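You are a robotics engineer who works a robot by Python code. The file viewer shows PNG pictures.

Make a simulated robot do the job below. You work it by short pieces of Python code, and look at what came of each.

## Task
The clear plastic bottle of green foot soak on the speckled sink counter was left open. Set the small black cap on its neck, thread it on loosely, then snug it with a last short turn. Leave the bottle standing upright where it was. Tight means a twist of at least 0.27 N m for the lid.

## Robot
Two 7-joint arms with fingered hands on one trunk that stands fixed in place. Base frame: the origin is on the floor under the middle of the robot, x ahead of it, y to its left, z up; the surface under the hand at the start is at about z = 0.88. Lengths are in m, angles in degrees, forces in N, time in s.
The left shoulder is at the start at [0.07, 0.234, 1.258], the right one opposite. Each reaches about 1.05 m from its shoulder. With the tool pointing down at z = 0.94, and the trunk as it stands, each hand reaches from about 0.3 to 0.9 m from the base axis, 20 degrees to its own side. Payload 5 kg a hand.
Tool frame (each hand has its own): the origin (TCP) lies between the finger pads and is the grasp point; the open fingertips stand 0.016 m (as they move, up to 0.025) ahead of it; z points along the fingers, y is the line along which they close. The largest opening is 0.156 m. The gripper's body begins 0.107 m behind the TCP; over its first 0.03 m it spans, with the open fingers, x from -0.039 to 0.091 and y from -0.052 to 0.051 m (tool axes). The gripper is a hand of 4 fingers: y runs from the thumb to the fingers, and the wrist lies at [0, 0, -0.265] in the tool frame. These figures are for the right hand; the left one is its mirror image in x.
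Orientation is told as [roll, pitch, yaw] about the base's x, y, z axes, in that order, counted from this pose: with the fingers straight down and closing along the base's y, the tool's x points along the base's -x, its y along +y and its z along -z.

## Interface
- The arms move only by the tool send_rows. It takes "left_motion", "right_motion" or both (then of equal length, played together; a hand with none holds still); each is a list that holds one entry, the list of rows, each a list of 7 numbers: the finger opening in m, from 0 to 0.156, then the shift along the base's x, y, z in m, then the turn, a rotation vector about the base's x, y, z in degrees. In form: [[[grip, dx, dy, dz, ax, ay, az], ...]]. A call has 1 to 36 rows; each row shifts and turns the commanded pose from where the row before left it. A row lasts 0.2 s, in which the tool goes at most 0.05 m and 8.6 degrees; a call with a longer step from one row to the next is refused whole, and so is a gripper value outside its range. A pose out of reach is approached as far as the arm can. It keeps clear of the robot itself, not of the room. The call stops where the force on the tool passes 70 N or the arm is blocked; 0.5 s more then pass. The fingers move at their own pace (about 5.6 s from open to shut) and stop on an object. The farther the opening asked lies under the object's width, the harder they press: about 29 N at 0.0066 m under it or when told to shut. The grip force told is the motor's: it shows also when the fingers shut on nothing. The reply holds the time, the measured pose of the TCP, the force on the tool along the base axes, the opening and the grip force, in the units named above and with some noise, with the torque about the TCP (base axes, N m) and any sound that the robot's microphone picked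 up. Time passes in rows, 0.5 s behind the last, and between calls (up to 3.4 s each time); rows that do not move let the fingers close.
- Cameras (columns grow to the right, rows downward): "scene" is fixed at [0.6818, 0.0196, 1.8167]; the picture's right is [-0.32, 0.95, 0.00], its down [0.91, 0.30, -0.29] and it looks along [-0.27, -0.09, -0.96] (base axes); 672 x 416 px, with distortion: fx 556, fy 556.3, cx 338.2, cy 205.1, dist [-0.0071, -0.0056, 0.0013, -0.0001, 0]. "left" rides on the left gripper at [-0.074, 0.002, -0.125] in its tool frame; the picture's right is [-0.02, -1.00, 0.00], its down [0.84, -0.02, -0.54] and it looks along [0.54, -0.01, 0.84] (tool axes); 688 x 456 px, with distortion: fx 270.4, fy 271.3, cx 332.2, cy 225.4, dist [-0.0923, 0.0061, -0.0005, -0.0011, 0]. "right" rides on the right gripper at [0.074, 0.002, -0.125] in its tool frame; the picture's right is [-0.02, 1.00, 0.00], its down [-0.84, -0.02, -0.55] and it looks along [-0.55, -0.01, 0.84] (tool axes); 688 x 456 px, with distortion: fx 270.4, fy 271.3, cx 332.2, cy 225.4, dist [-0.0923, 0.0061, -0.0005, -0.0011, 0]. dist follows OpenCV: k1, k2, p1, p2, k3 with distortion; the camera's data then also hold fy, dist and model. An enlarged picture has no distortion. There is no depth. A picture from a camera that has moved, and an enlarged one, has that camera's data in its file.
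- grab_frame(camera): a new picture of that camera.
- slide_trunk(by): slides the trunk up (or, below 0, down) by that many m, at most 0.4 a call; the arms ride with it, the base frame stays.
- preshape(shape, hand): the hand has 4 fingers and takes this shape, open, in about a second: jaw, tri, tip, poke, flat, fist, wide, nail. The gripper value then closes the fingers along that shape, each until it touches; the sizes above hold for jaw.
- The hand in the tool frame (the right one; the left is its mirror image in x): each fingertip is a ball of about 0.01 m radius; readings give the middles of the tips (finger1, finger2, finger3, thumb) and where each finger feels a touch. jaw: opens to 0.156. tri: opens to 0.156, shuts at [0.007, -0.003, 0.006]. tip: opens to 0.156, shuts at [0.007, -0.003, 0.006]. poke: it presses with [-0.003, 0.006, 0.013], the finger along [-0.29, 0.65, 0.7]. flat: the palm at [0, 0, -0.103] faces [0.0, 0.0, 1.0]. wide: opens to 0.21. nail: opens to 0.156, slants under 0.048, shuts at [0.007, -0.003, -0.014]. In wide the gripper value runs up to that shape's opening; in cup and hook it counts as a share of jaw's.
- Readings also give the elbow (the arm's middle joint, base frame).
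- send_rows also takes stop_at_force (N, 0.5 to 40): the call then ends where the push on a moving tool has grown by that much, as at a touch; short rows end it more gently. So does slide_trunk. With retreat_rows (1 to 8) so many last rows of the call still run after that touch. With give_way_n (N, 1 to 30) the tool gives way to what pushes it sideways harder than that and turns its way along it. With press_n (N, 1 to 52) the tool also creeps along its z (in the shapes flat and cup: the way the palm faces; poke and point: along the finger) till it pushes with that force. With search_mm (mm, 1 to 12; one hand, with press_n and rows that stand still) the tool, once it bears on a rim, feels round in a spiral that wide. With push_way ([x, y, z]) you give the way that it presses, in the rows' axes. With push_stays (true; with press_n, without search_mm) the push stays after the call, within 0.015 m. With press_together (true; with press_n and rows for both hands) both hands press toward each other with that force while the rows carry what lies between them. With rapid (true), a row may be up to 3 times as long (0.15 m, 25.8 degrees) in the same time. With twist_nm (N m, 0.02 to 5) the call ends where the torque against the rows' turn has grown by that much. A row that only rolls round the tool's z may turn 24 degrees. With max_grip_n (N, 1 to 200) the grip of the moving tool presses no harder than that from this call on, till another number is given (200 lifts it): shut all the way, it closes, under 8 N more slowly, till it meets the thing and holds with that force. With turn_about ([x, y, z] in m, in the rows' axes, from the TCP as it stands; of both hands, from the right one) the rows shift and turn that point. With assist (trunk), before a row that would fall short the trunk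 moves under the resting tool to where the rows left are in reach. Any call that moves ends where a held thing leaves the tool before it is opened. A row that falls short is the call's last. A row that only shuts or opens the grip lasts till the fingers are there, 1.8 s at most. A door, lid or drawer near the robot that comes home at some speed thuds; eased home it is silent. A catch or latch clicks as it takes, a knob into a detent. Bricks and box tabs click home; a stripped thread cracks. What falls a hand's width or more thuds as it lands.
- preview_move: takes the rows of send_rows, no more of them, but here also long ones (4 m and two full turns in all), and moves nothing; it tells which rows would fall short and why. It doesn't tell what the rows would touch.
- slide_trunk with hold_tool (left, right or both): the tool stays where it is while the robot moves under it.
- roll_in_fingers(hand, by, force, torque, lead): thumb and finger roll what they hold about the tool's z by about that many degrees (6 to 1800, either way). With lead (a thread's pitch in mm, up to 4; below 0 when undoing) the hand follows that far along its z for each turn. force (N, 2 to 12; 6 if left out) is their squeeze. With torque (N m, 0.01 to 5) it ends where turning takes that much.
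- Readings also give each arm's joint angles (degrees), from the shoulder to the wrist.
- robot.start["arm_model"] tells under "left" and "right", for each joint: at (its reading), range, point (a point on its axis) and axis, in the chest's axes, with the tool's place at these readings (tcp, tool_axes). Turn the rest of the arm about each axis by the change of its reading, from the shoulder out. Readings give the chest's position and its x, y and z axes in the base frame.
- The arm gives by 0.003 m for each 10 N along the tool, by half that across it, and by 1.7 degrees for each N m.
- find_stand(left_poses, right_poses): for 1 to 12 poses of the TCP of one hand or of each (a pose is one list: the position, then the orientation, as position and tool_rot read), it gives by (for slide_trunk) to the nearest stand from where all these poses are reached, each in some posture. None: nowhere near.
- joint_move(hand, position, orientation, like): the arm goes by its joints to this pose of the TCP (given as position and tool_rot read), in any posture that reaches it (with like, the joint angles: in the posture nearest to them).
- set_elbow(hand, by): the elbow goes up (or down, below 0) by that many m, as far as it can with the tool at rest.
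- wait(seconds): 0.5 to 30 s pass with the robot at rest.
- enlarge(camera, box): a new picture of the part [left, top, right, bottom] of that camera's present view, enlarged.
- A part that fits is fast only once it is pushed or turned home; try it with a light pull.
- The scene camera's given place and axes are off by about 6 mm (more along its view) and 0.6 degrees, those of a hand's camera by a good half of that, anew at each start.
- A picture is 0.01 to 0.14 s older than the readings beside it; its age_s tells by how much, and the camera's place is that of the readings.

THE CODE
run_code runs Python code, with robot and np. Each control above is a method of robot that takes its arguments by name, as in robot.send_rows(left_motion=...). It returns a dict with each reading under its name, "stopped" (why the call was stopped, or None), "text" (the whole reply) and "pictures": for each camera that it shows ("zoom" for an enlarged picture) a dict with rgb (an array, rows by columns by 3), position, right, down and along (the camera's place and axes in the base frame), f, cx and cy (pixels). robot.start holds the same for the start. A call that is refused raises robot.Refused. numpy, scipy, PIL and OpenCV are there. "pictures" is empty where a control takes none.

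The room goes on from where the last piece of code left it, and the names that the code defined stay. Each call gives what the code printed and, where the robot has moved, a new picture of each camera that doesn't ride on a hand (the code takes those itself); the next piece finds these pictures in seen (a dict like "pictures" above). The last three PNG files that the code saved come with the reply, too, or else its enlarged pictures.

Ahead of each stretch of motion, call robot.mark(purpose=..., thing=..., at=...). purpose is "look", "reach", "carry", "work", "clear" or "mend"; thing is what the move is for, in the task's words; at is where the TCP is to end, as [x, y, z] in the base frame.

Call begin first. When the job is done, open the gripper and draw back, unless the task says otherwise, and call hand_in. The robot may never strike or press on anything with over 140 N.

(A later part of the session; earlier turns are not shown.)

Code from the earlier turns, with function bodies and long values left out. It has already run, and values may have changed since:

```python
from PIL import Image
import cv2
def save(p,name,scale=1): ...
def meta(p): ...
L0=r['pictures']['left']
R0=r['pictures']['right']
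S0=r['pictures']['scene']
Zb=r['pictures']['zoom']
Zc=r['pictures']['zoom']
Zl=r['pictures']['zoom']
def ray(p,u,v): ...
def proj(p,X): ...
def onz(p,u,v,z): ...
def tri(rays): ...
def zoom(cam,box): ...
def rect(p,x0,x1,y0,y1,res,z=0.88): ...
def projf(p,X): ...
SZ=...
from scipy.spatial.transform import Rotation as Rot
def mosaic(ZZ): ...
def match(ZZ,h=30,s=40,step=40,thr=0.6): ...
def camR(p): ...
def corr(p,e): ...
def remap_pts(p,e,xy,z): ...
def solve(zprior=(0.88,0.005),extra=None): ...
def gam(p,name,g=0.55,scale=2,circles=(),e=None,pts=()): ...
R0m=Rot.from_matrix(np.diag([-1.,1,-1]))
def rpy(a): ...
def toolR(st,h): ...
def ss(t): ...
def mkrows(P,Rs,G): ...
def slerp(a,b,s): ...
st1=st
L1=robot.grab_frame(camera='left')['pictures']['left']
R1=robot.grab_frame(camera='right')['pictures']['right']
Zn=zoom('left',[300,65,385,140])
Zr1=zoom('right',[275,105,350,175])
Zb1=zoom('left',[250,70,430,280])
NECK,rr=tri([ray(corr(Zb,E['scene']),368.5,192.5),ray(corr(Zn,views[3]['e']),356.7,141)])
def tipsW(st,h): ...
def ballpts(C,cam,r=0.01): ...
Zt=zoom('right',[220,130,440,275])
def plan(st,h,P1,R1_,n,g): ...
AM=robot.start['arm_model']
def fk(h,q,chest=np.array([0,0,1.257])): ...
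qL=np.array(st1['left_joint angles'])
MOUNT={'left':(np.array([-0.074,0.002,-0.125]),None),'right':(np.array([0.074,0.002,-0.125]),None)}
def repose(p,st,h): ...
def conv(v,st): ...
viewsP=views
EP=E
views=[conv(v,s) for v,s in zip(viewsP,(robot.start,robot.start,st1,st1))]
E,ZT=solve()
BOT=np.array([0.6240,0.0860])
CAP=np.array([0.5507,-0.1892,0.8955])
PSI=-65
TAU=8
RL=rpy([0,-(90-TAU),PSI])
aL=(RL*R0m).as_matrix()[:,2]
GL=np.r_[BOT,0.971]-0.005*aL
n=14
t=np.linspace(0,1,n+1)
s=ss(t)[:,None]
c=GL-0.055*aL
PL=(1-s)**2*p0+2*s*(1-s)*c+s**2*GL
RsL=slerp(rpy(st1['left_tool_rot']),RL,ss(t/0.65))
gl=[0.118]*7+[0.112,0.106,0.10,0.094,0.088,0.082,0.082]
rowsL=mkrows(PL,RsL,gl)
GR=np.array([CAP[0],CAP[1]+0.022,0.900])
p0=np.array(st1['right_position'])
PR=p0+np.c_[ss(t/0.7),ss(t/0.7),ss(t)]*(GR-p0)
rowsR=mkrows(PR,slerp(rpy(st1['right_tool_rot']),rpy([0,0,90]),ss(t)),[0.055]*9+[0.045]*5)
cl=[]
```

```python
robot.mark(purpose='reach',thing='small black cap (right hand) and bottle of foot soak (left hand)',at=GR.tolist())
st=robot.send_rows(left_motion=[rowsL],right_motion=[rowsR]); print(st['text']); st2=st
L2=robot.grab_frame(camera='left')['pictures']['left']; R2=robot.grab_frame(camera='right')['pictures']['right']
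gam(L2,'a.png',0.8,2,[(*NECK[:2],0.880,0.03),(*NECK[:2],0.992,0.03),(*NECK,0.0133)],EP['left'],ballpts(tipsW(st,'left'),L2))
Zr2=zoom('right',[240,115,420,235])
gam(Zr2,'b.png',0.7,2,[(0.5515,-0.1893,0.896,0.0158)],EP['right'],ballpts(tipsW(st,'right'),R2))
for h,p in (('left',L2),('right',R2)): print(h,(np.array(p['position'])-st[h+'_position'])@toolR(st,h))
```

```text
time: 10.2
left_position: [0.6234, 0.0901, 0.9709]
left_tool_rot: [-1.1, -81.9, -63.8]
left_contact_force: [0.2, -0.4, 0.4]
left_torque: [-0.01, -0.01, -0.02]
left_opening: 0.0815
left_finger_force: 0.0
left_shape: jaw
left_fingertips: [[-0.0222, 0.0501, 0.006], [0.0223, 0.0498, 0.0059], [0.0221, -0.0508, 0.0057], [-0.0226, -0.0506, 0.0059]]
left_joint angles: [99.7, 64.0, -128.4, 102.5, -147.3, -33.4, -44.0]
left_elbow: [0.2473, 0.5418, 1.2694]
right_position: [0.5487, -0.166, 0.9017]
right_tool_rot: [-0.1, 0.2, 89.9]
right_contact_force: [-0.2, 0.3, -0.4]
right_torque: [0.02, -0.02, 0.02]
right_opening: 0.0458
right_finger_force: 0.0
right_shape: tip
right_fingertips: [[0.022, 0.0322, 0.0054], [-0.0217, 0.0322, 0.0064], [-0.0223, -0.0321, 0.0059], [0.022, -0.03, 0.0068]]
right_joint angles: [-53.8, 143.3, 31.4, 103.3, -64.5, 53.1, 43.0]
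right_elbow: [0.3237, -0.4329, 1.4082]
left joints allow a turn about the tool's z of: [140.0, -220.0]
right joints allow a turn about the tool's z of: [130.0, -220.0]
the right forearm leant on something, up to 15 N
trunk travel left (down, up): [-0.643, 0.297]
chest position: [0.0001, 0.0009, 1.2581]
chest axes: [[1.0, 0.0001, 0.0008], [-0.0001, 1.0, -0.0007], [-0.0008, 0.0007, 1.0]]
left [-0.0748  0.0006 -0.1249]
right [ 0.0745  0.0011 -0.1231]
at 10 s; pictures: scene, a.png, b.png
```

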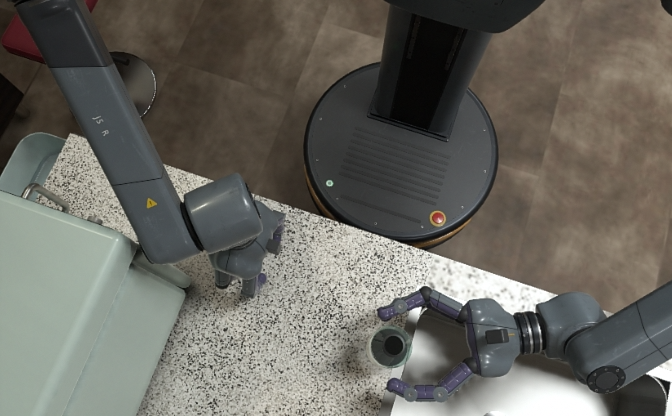

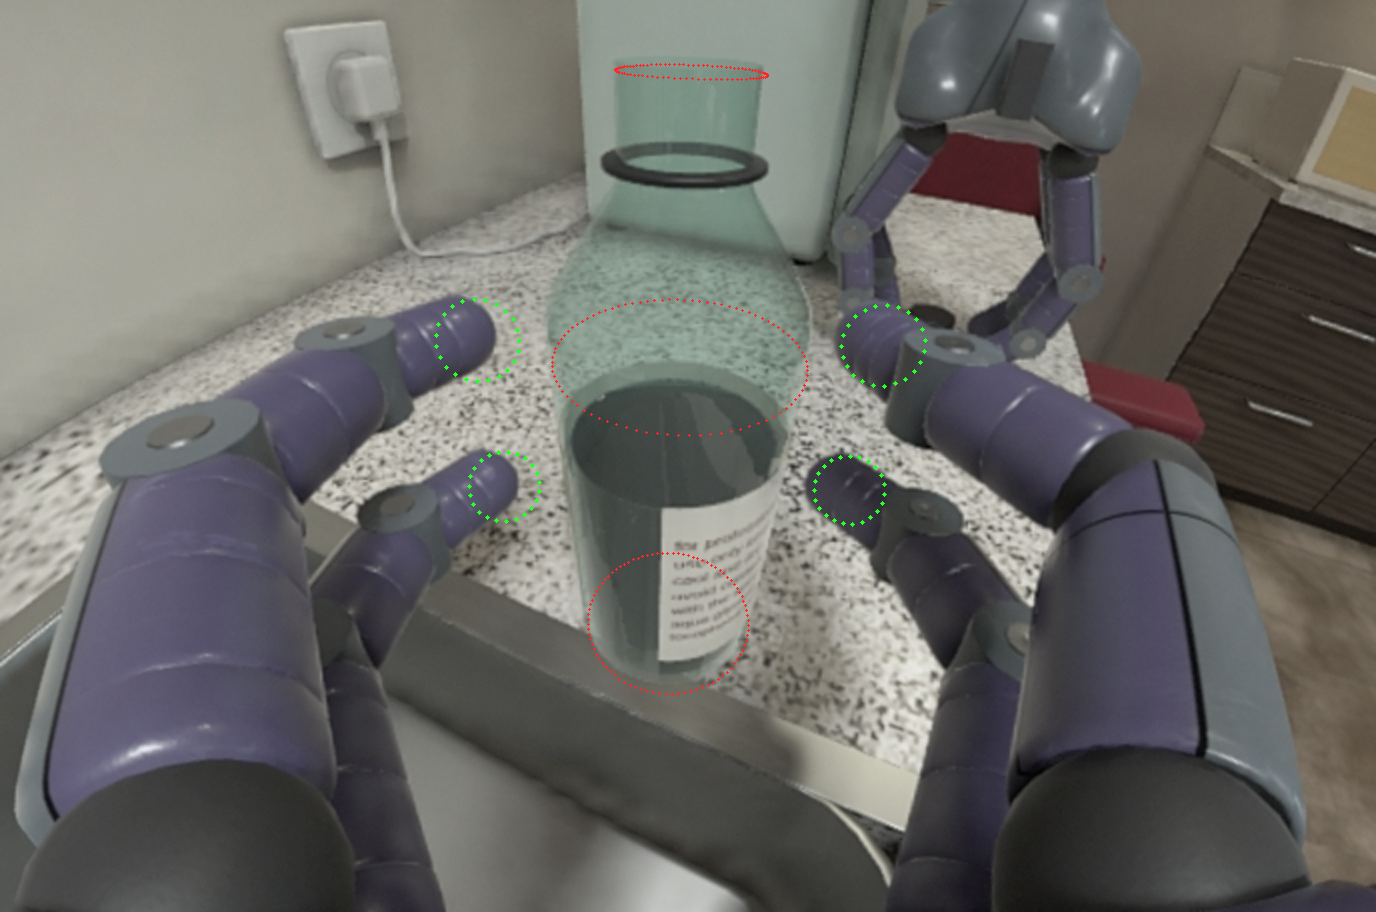

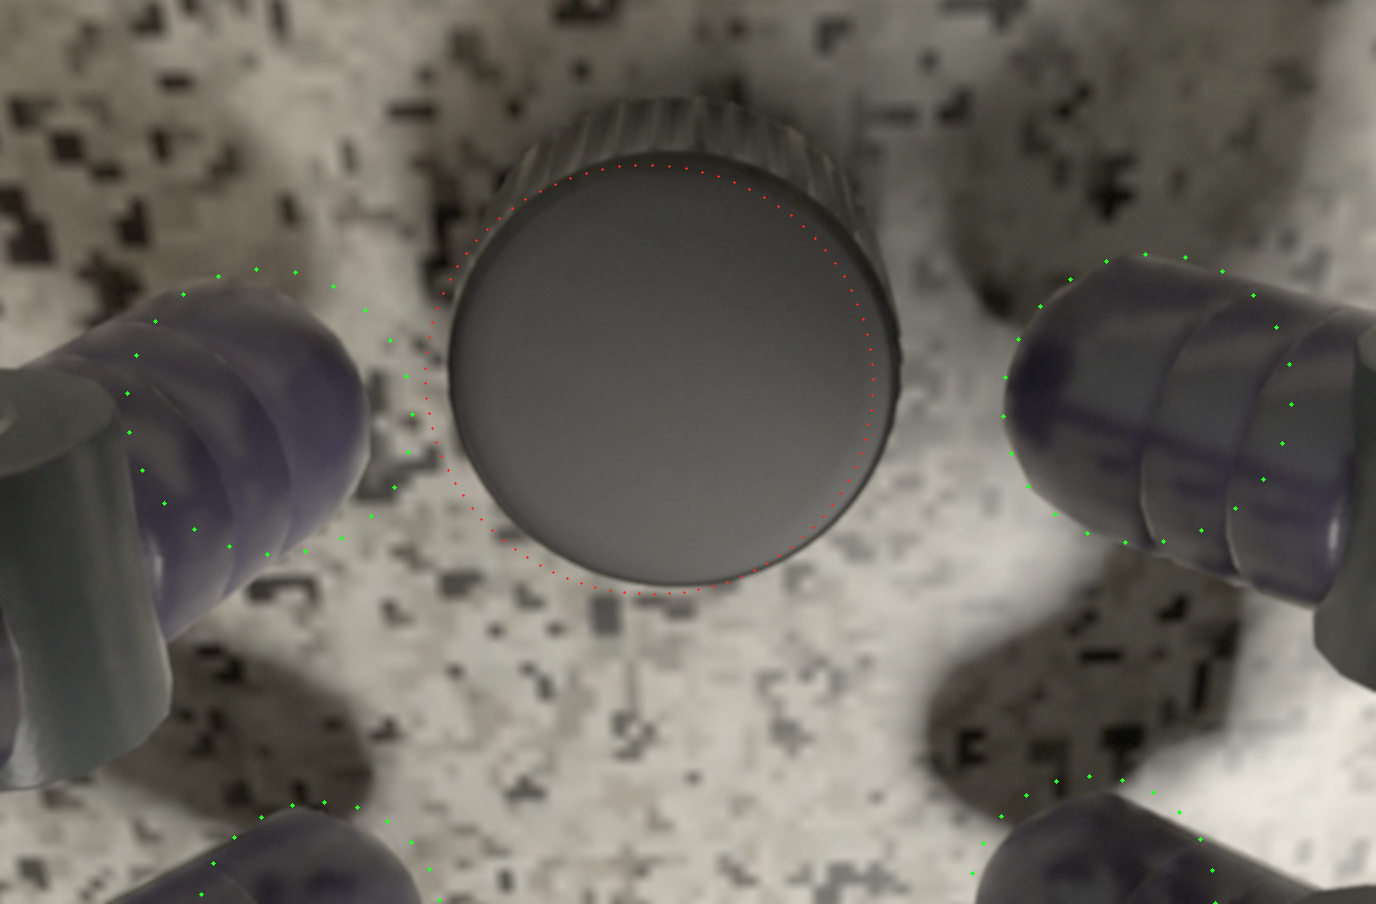

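```python
Zs=zoom('scene',[80,165,280,305]); gam(Zs,'a.png',0.8,2)
S2=robot.grab_frame(camera='scene')['pictures']['scene']
a=S0['rgb'][150:416,0:290]; b=S2['rgb'][150:416,0:290]
d=np.clip(np.abs(a.astype(int)-b*(a[150:,10:80].mean()/b[150:,10:80].mean()))*4,0,255).astype(np.uint8)
Image.fromarray(cv2.resize(np.hstack([a,b,d]),None,fx=1.7,fy=1.7,interpolation=cv2.INTER_CUBIC)).save('b.png')
print('top corner',tri([ray(corr(S0,EP['scene']),118,238),ray(corr(R0,EP['right']),319,325)]))
print(fk('right',st2['right_joint angles']))
gam(SZ[0],'c.png',0.9,2)
```

```text
top corner (array([ 0.6263, -0.256 ,  1.2093]), [0.0001, 0.0001])
(array([ 0.5501, -0.1663,  0.9   ]), array([[-0.0021, -1.    ,  0.0004],
       [-1.    ,  0.0021, -0.0001],
       [ 0.0001, -0.0004, -1.    ]]), array([[ 0.0699, -0.157 ,  1.2571],
       [ 0.0699, -0.2336,  1.2571],
       [ 0.1381, -0.2966,  1.3071],
       [ 0.322 , -0.4299,  1.407 ],
       [ 0.4277, -0.3723,  1.3371],
       [ 0.55  , -0.1662,  1.1646],
       [ 0.5501, -0.1662,  1.1096]]))
at 10 s; pictures: a.png, b.png, c.png
```

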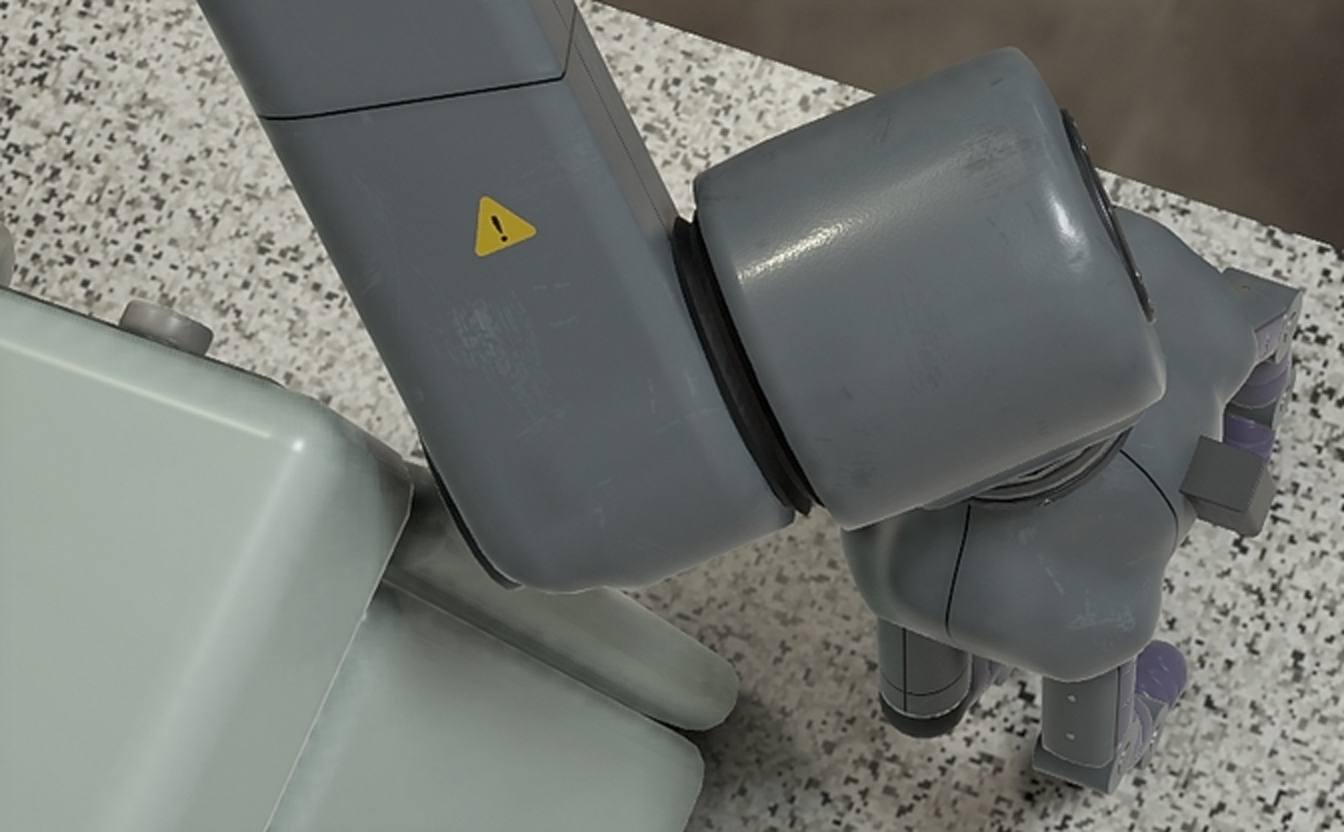

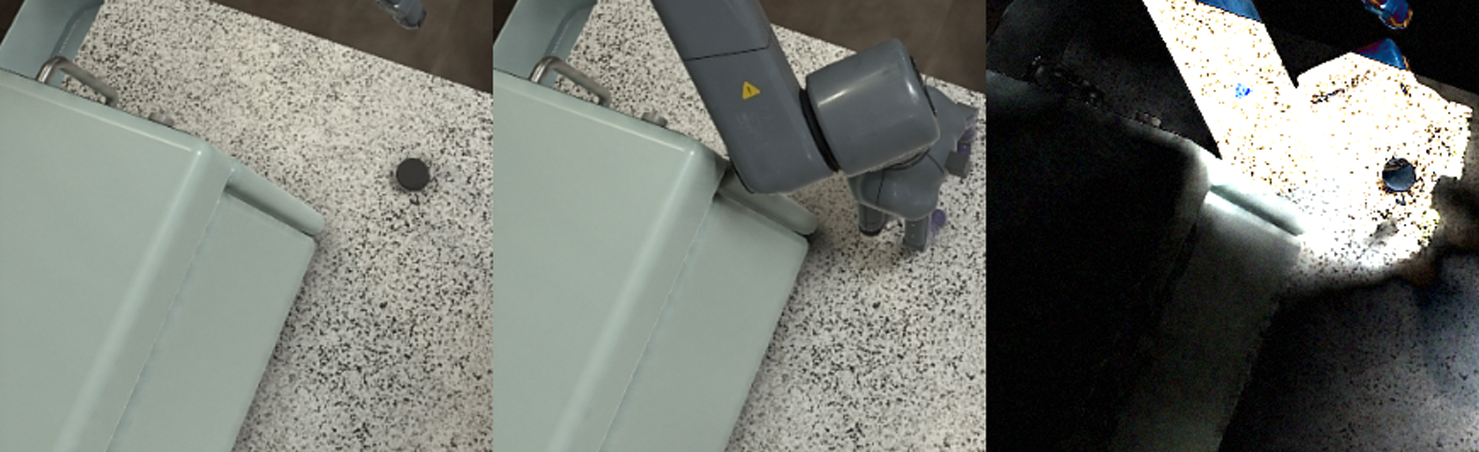

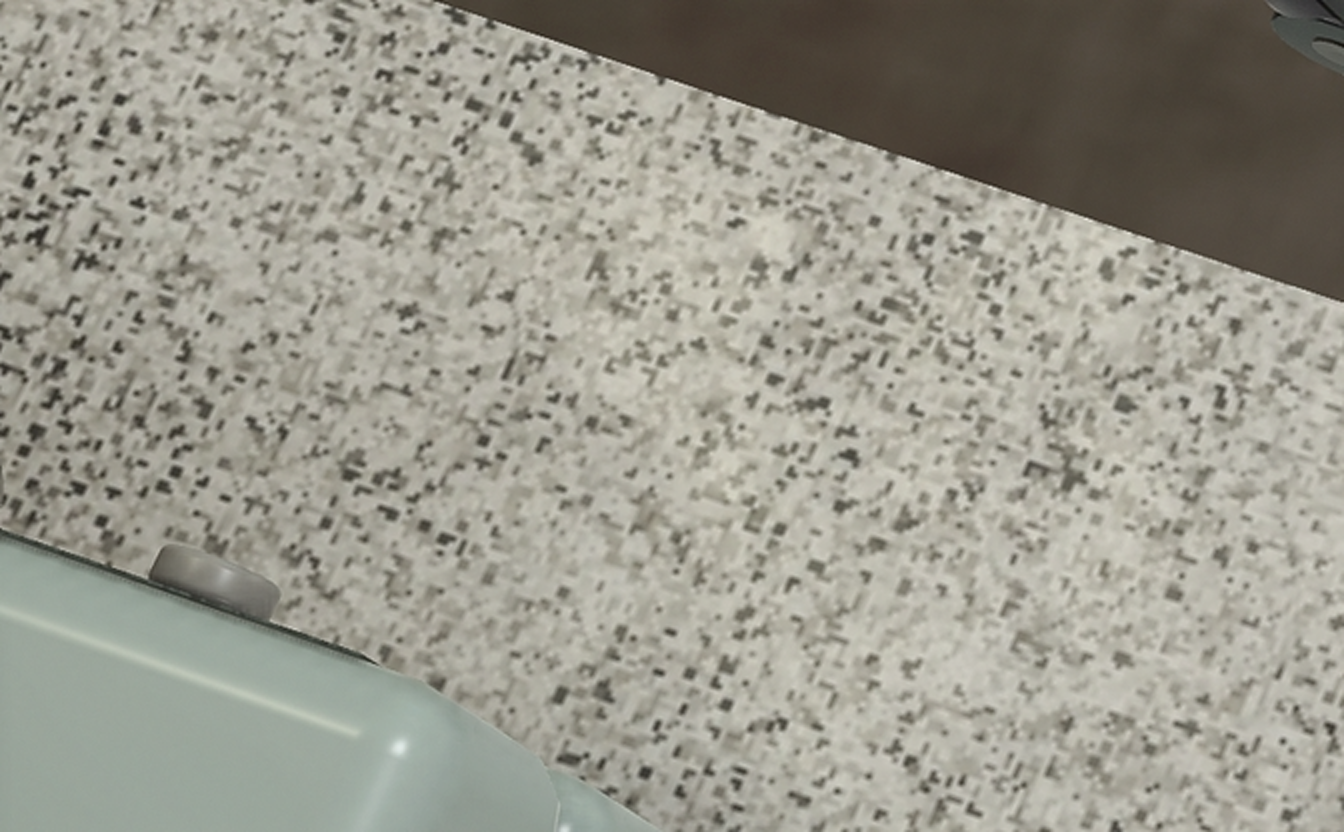

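```python
RZ2=[zoom('right',b) for b in ([200,0,460,150],[250,215,420,335],[330,0,600,150])]
LZ2=[zoom('left',b) for b in ([340,255,470,400],[170,95,290,175],[20,130,220,260])]
nv=[dict(cam='right',p=RZ2[0],m=match(RZ2,h=20,step=25)),dict(cam='left',p=LZ2[0],m=match(LZ2,h=20,step=25))]
print([len(v['m']) for v in nv])
viewsP=viewsP[:4]+nv; views=views[:4]+[conv(v,st2) for v in nv]
E,ZT=solve()
NECK,rr=tri([ray(corr(Zb,E['scene']),368.5,192.5),ray(corr(repose(Zn,st1,'left'),views[3]['e']),356.7,141)]);print(NECK,rr)
q2=corr(repose(Zr2,st2,'right'),views[4]['e'])
CAP,rr=tri([ray(corr(Zc,E['scene']),331,202),ray(corr(repose(Zl,robot.start,'left'),views[1]['e']),329,248),ray(corr(repose(Zr1,st1,'right'),views[2]['e']),347.7,236.2),ray(q2,337,184)]);print(CAP,rr)
print('cap in this view',(onz(q2,335,75.5,CAP[2]-0.001)+onz(q2,337,293,CAP[2]-0.001))/2,onz(q2,224,181,CAP[2]-0.001),onz(q2,450,181,CAP[2]-0.001))
print(tipsW(st2,'right'))
print('tips seen',onz(q2,185,210,0.8955),onz(q2,502,201,0.8955))
Zl2=zoom('left',[215,120,465,285])
gam(repose(Zr2,st2,'right'),'a.png',0.7,2,[(*CAP,0.0158),(*CAP[:2],ZT,0.0158)],views[4]['e'],ballpts(tipsW(st2,'right'),R2))
gam(repose(Zl2,st2,'left'),'b.png',0.8,2,[(*NECK[:2],0.992,0.03),(*NECK[:2],0.948,0.03)],views[5]['e'],ballpts(tipsW(st2,'left'),L2))
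Zs2=zoom('scene',[325,290,475,410]); gam(Zs2,'c.png',0.7,2,[(*NECK[:2],0.992,0.03)],E['scene'],ballpts(tipsW(st2,'left'),Zs2))
print((np.r_[NECK[:2],0.971]-st2['left_position'])@toolR(st2,'left'))
```

```text
[95, 17]
scene [-1.3328 -3.6287  2.945 ] [-0.3344  0.3463 -0.4888] sd [0.6576 0.7883 1.267 ] [0.045  0.0385 0.0486]
left [-0.279   0.1353  8.891 ] [0.1007 0.1497 0.6677] sd [0.6082 0.4068 0.5891] [0.0398 0.0369 0.0538]
right [ 1.7697  0.5845 -1.4202] [-0.3167 -0.0286  0.092 ] sd [0.38   0.4467 0.4869] [0.0339 0.0448 0.05  ]
z 0.8795666832297072 0.000500672917536039 rms mm 0.05813041015931425
0 right [-0.031  -0.2084  0.2439] [ 0.0087 -0.0896  0.0539]
1 left [-0.3819  0.0641 -0.2506] [0.0373 0.0335 0.0543]
2 right [ 0.8646 -0.0302 -0.736 ] [ 0.0162  0.0896 -0.0588]
3 left [ 0.077  -0.3321  0.5719] [-0.018  -0.044  -0.0322]
4 right [-0.7883  0.2535  0.4557] [-0.0375 -0.0012  0.0086]
5 left [ 0.2977  0.2716 -0.0937] [-0.0153  0.0165  0.0047]
[0.623  0.0843 1.0477] [0.0001, 0.0001]
[ 0.5494 -0.1902  0.8947] [0.0008, 0.0005, 0.0002, 0.0004]
cap in this view [ 0.5494 -0.1892  0.8937] [ 0.565  -0.1911  0.8937] [ 0.5335 -0.1902  0.8937]
[[ 0.5165 -0.188   0.8963]
 [ 0.5165 -0.1443  0.8952]
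 [ 0.5808 -0.1438  0.8958]
 [ 0.5787 -0.1881  0.895 ]]
tips seen [ 0.5706 -0.1877  0.8955] [ 0.5263 -0.1878  0.8955]
[-0.0008 -0.0028  0.005 ]
at 10 s; pictures: a.png, b.png, c.png
```

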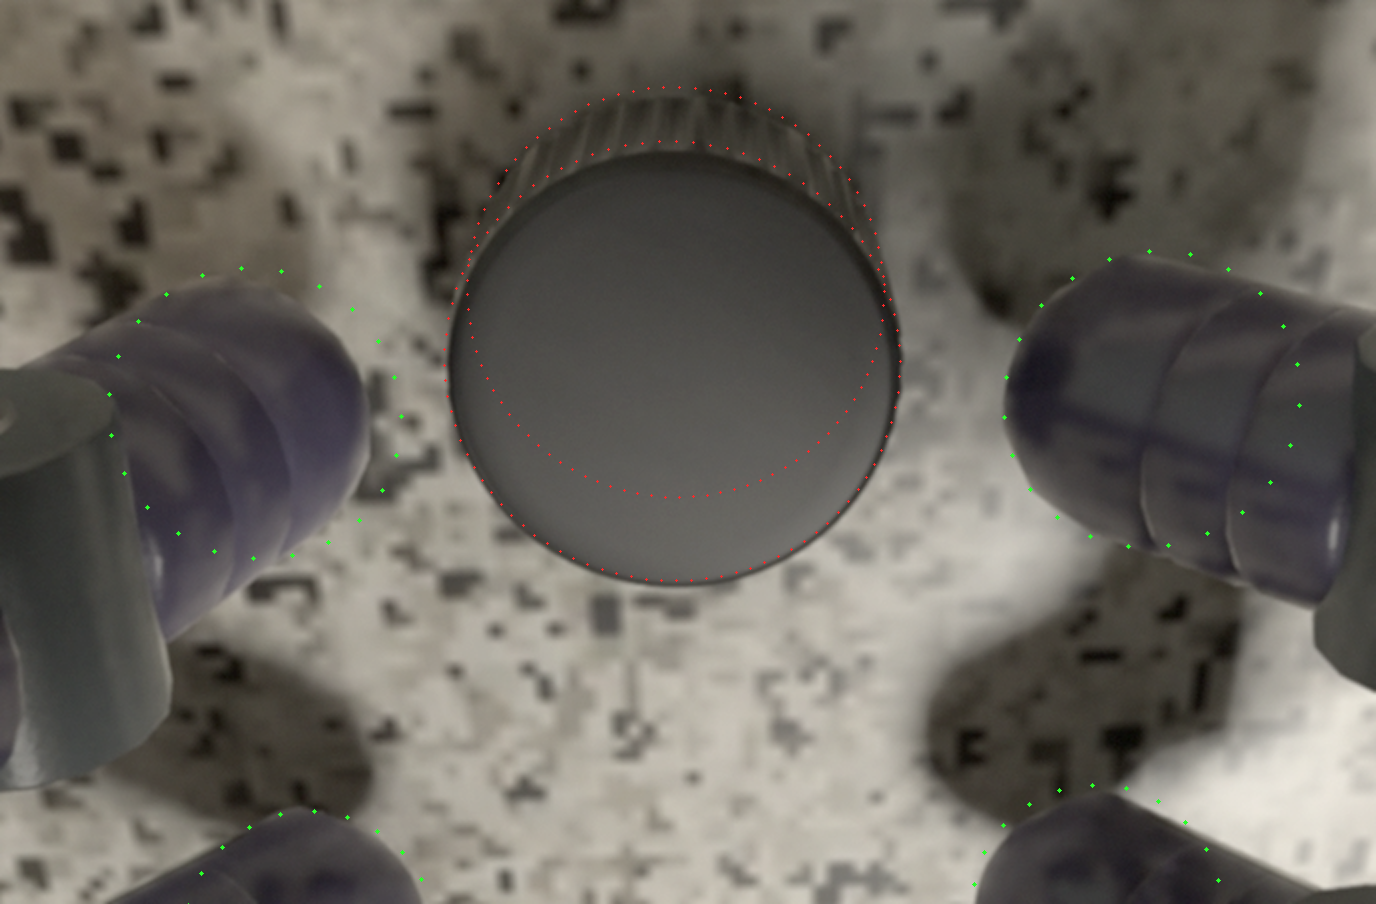

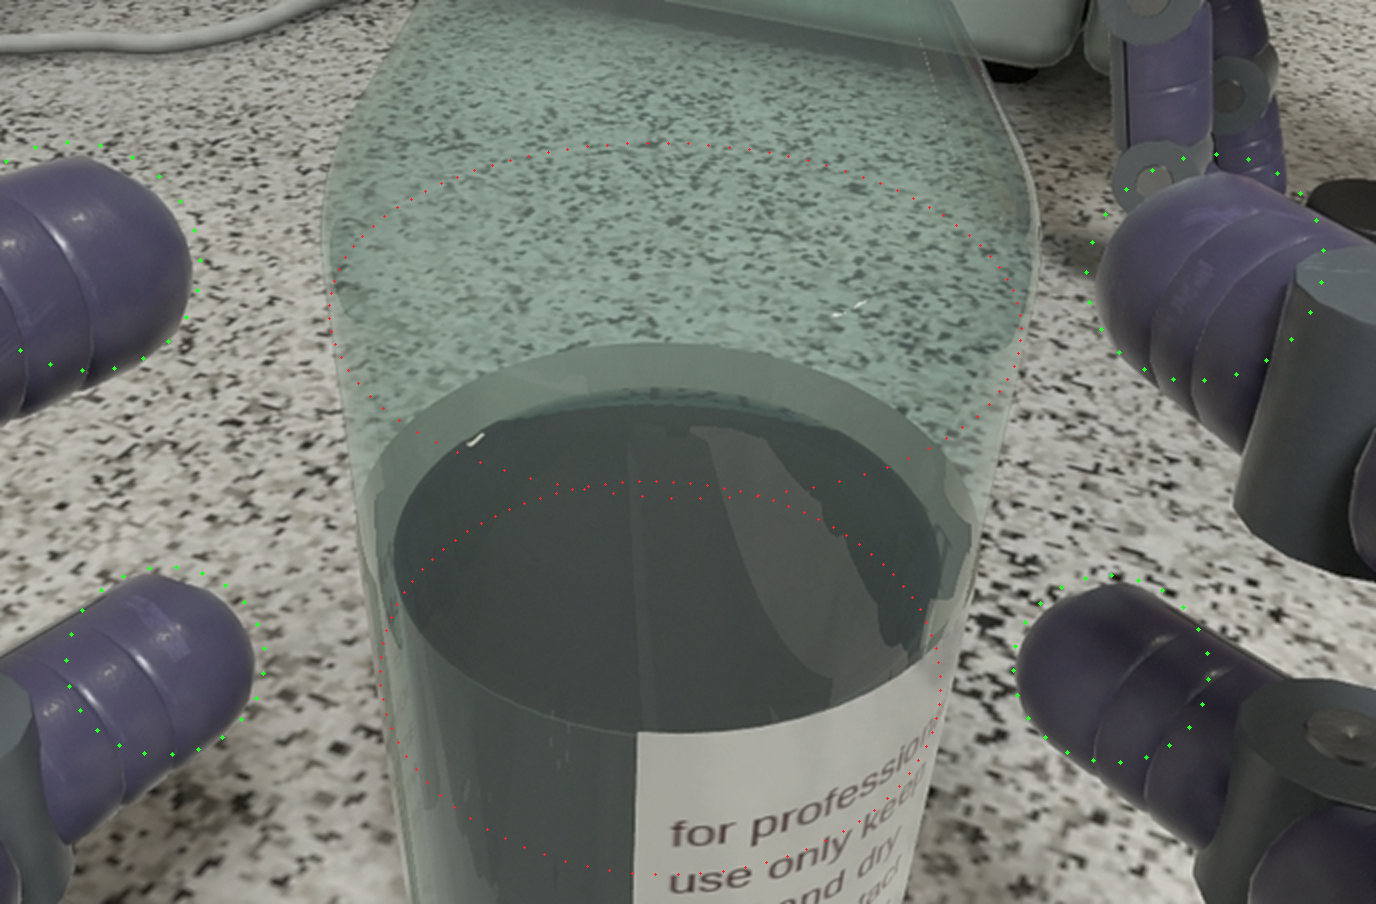

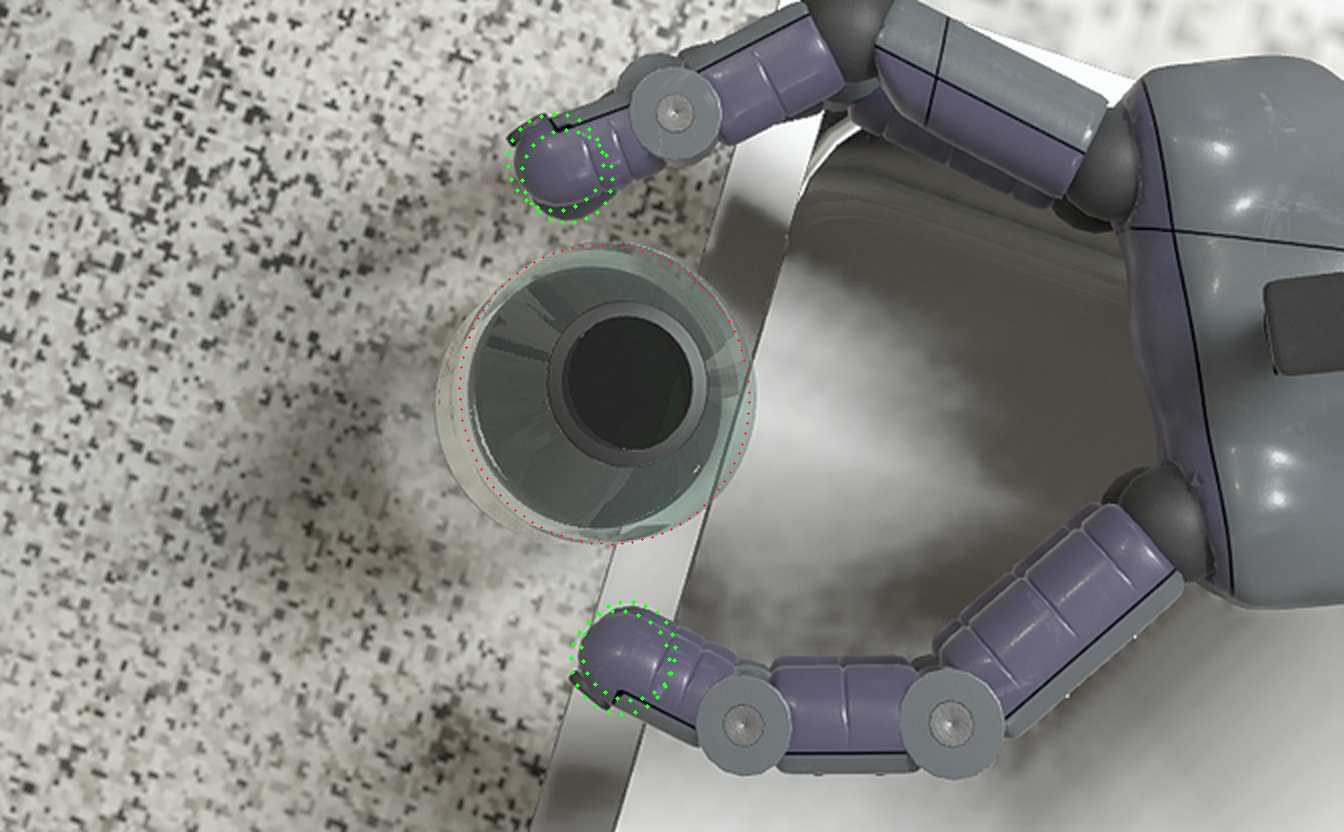

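```python
PIN=np.array([0.022,0,0.006])
Rr0=rpy([0,0,90]); Rr1=Rot.from_rotvec([-1.2,-1.0,0],degrees=True)*Rr0
dR=np.array([-0.0007,-0.0005,-0.0046])+(Rr0*R0m).apply(PIN)-(Rr1*R0m).apply(PIN)
dL=toolR(st2,'left')@np.array([0,-0.0032,0])
w=[0.3,0.4,0.3]
rowsR=[[0.040]+(dR*k).tolist()+[-1.2*k2,-1.0*k2,0] for k,k2 in zip(w,[0.6,0.4,0])]
rowsL=[[g]+(dL*k).tolist()+[0,0,0] for k,g in zip(w,[0.077,0.072,0.068])]
robot.mark(purpose='mend',thing='small black cap: free the forearm from the green machine and lower the pinch to the cap',at=(GR+dR).tolist())
st=robot.send_rows(left_motion=[rowsL],right_motion=[rowsR]); print(st['text']); st3=st
Zr3=zoom('right',[240,115,420,235]); Zl3=zoom('left',[215,120,465,285])
gam(repose(Zr3,st,'right'),'a.png',0.7,2,[(0.5493,-0.1895,0.894,0.0158)],E['right'],ballpts(tipsW(st,'right'),Zr3))
gam(Zl3,'b.png',0.8,1); gam(zoom('scene',[80,165,280,305]),'c.png',0.8,1)
print(tipsW(st,'right'))
```

```text
time: 11.2
left_position: [0.62, 0.0886, 0.97]
left_tool_rot: [-1.4, -81.9, -63.2]
left_contact_force: [0.5, 0.9, -0.1]
left_torque: [0.02, 0.02, 0.01]
left_opening: 0.0674
left_finger_force: 0.0
left_shape: jaw
left_fingertips: [[-0.0221, 0.0429, 0.0062], [0.0222, 0.043, 0.0061], [0.0221, -0.0434, 0.0061], [-0.022, -0.0431, 0.0057]]
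left_joint angles: [99.8, 64.4, -128.4, 103.3, -147.3, -32.9, -44.2]
left_elbow: [0.2433, 0.5388, 1.2673]
right_position: [0.5502, -0.1681, 0.8977]
right_tool_rot: [-0.9, 1.2, 89.8]
right_contact_force: [1.1, 0.9, 2.1]
right_torque: [0.06, 0.06, -0.02]
right_opening: 0.0398
right_finger_force: 0.0
right_shape: tip
right_fingertips: [[0.022, 0.029, 0.0063], [-0.022, 0.0269, 0.0047], [-0.0216, -0.0298, 0.006], [0.0219, -0.0291, 0.0064]]
right_touch: [-, [-0.0282, 0.0247, 0.0166], -, -]
right_joint angles: [-54.8, 142.9, 33.0, 103.7, -67.8, 54.1, 45.7]
right_elbow: [0.3261, -0.4295, 1.4033]
left joints allow a turn about the tool's z of: [140.0, -220.0]
right joints allow a turn about the tool's z of: [130.0, -220.0]
the right forearm leant on something, up to 8 N
trunk travel left (down, up): [-0.643, 0.297]
chest position: [0.0001, 0.0002, 1.2575]
chest axes: [[1.0, 0.0, -0.0002], [0.0, 1.0, 0.0002], [0.0002, -0.0002, 1.0]]
[[ 0.5212 -0.1901  0.8914]
 [ 0.5235 -0.1461  0.8921]
 [ 0.5802 -0.1467  0.8917]
 [ 0.5793 -0.1902  0.8922]]
at 11 s; pictures: scene, a.png, b.png, c.png
```

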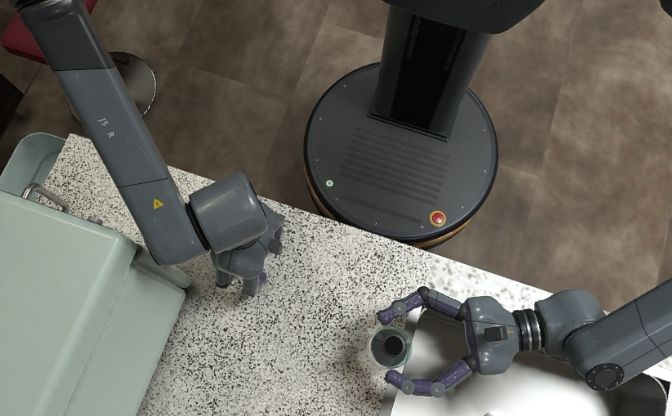

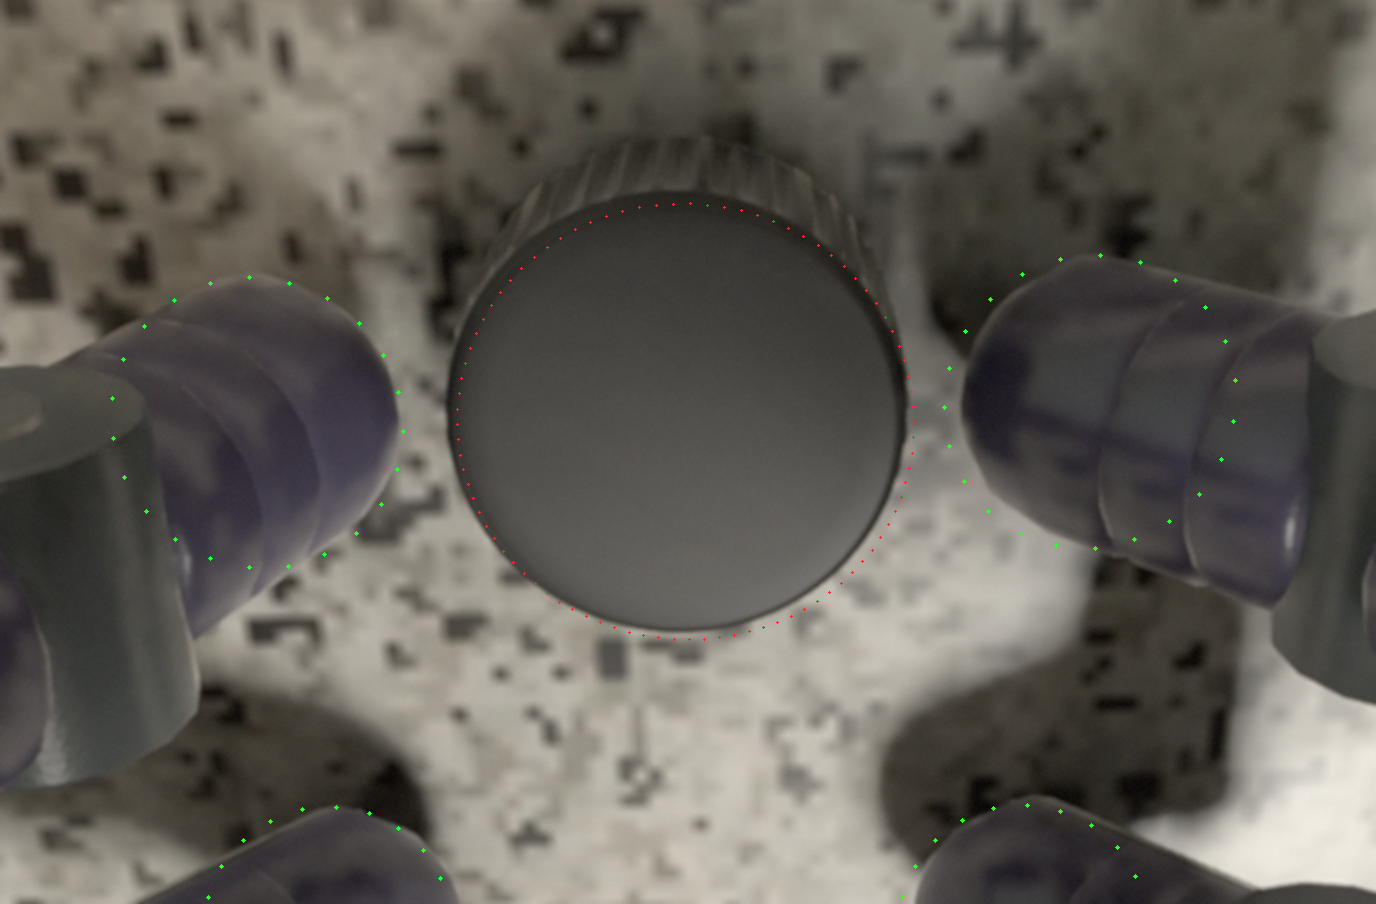

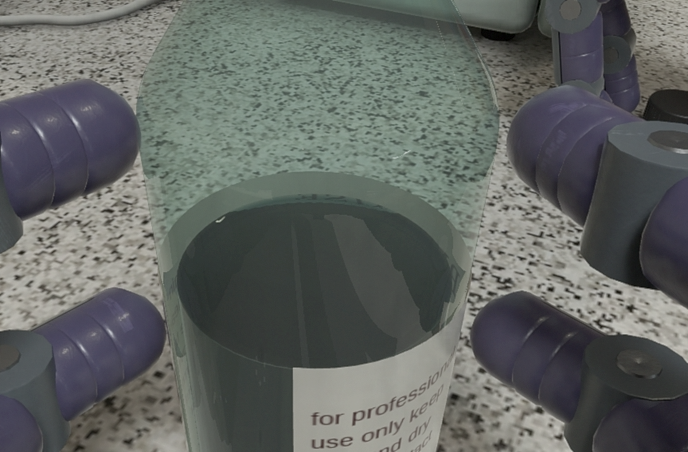

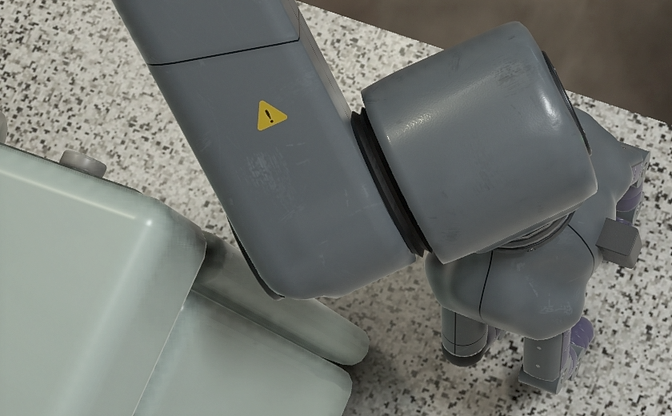

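```python
def show(st,hs=('left','right')):
    for l in st['text'].split('\n'):
        if any(k in l for k in ('elbow','chest','trunk travel','_shape')): continue
        if any(l.startswith(h+'_') or l.startswith(h+' joints') for h in ('left','right') if h not in hs): continue
        print(l)
    print('stopped',st['stopped'])
dL=toolR(st3,'left')@np.array([0,0.0007,0])
robot.mark(purpose='reach',thing='bottle of foot soak: hold it steady',at=(np.array(st3['left_position'])+dL).tolist())
st=robot.send_rows(left_motion=[[[0.0]+dL.tolist()+[0,0,0]]+[[0.0,0,0,0,0,0,0]]],max_grip_n=20); show(st,('left',))
robot.mark(purpose='reach',thing='small black cap',at=[0.5505,-0.169,0.8977])
st=robot.send_rows(right_motion=[[[0.0,0.0003,-0.0009,0,0,0,0]]+[[0.0,0,0,0,0,0,0]]],max_grip_n=10); show(st); st4=st
Zr4=zoom('right',[220,115,440,275]); Zl4=zoom('left',[215,0,465,285])
gam(repose(Zr4,st,'right'),'a.png',0.7,2,[],E['right'],ballpts(tipsW(st,'right'),Zr4))
gam(Zl4,'b.png',0.8,2)
```

```text
time: 12.8
left_position: [0.6202, 0.0886, 0.9709]
left_tool_rot: [-1.4, -81.9, -63.2]
left_contact_force: [-0.1, -0.9, 0.7]
left_torque: [-0.02, -0.02, -0.01]
left_opening: 0.0535
left_finger_force: 19.8
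left_fingertips: [[-0.022, 0.0359, 0.0061], [0.0226, 0.0354, 0.0059], [0.0225, -0.0356, 0.0066], [-0.022, -0.0347, 0.0059]]
left_touch: [[-0.0213, 0.031, 0.0055], [0.0225, 0.0293, 0.0067], [0.0222, -0.0292, 0.0048], [-0.0219, -0.0278, 0.0057]]
left_joint angles: [99.8, 64.4, -128.4, 103.1, -147.3, -33.0, -44.1]
left joints allow a turn about the tool's z of: [140.0, -220.0]
stopped None
time: 15.7
left_position: [0.6201, 0.0888, 0.9709]
left_tool_rot: [-1.4, -81.9, -63.2]
left_contact_force: [-1.4, -0.5, 0.5]
left_torque: [-0.01, 0.01, -0.02]
left_opening: 0.0535
left_finger_force: 20.2
left_fingertips: [[-0.022, 0.0359, 0.0061], [0.0226, 0.0354, 0.0059], [0.0225, -0.0356, 0.0066], [-0.022, -0.0347, 0.0059]]
left_touch: [[-0.0227, 0.0299, 0.0055], [0.0224, 0.0285, 0.0066], [0.0223, -0.0288, 0.0044], [-0.0216, -0.0278, 0.0052]]
left_joint angles: [99.8, 64.4, -128.5, 103.1, -147.3, -33.0, -44.1]
right_position: [0.5493, -0.1684, 0.8974]
right_tool_rot: [-1.0, 0.9, 89.9]
right_contact_force: [-1.1, 1.5, 2.7]
right_torque: [0.1, 0.03, -0.01]
right_opening: 0.0168
right_finger_force: 9.4
right_fingertips: [[0.0222, 0.023, 0.0059], [-0.0224, 0.0106, 0.0069], [-0.0219, -0.0042, 0.0062], [0.0217, -0.022, 0.0059]]
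right_touch: [[0.0218, 0.0158, 0.0051], -, -, [0.0224, -0.0149, 0.0049]]
right_joint angles: [-54.6, 142.3, 32.8, 104.0, -67.9, 53.8, 45.3]
right joints allow a turn about the tool's z of: [130.0, -220.0]
stopped None
at 16 s; pictures: scene, a.png, b.png
```

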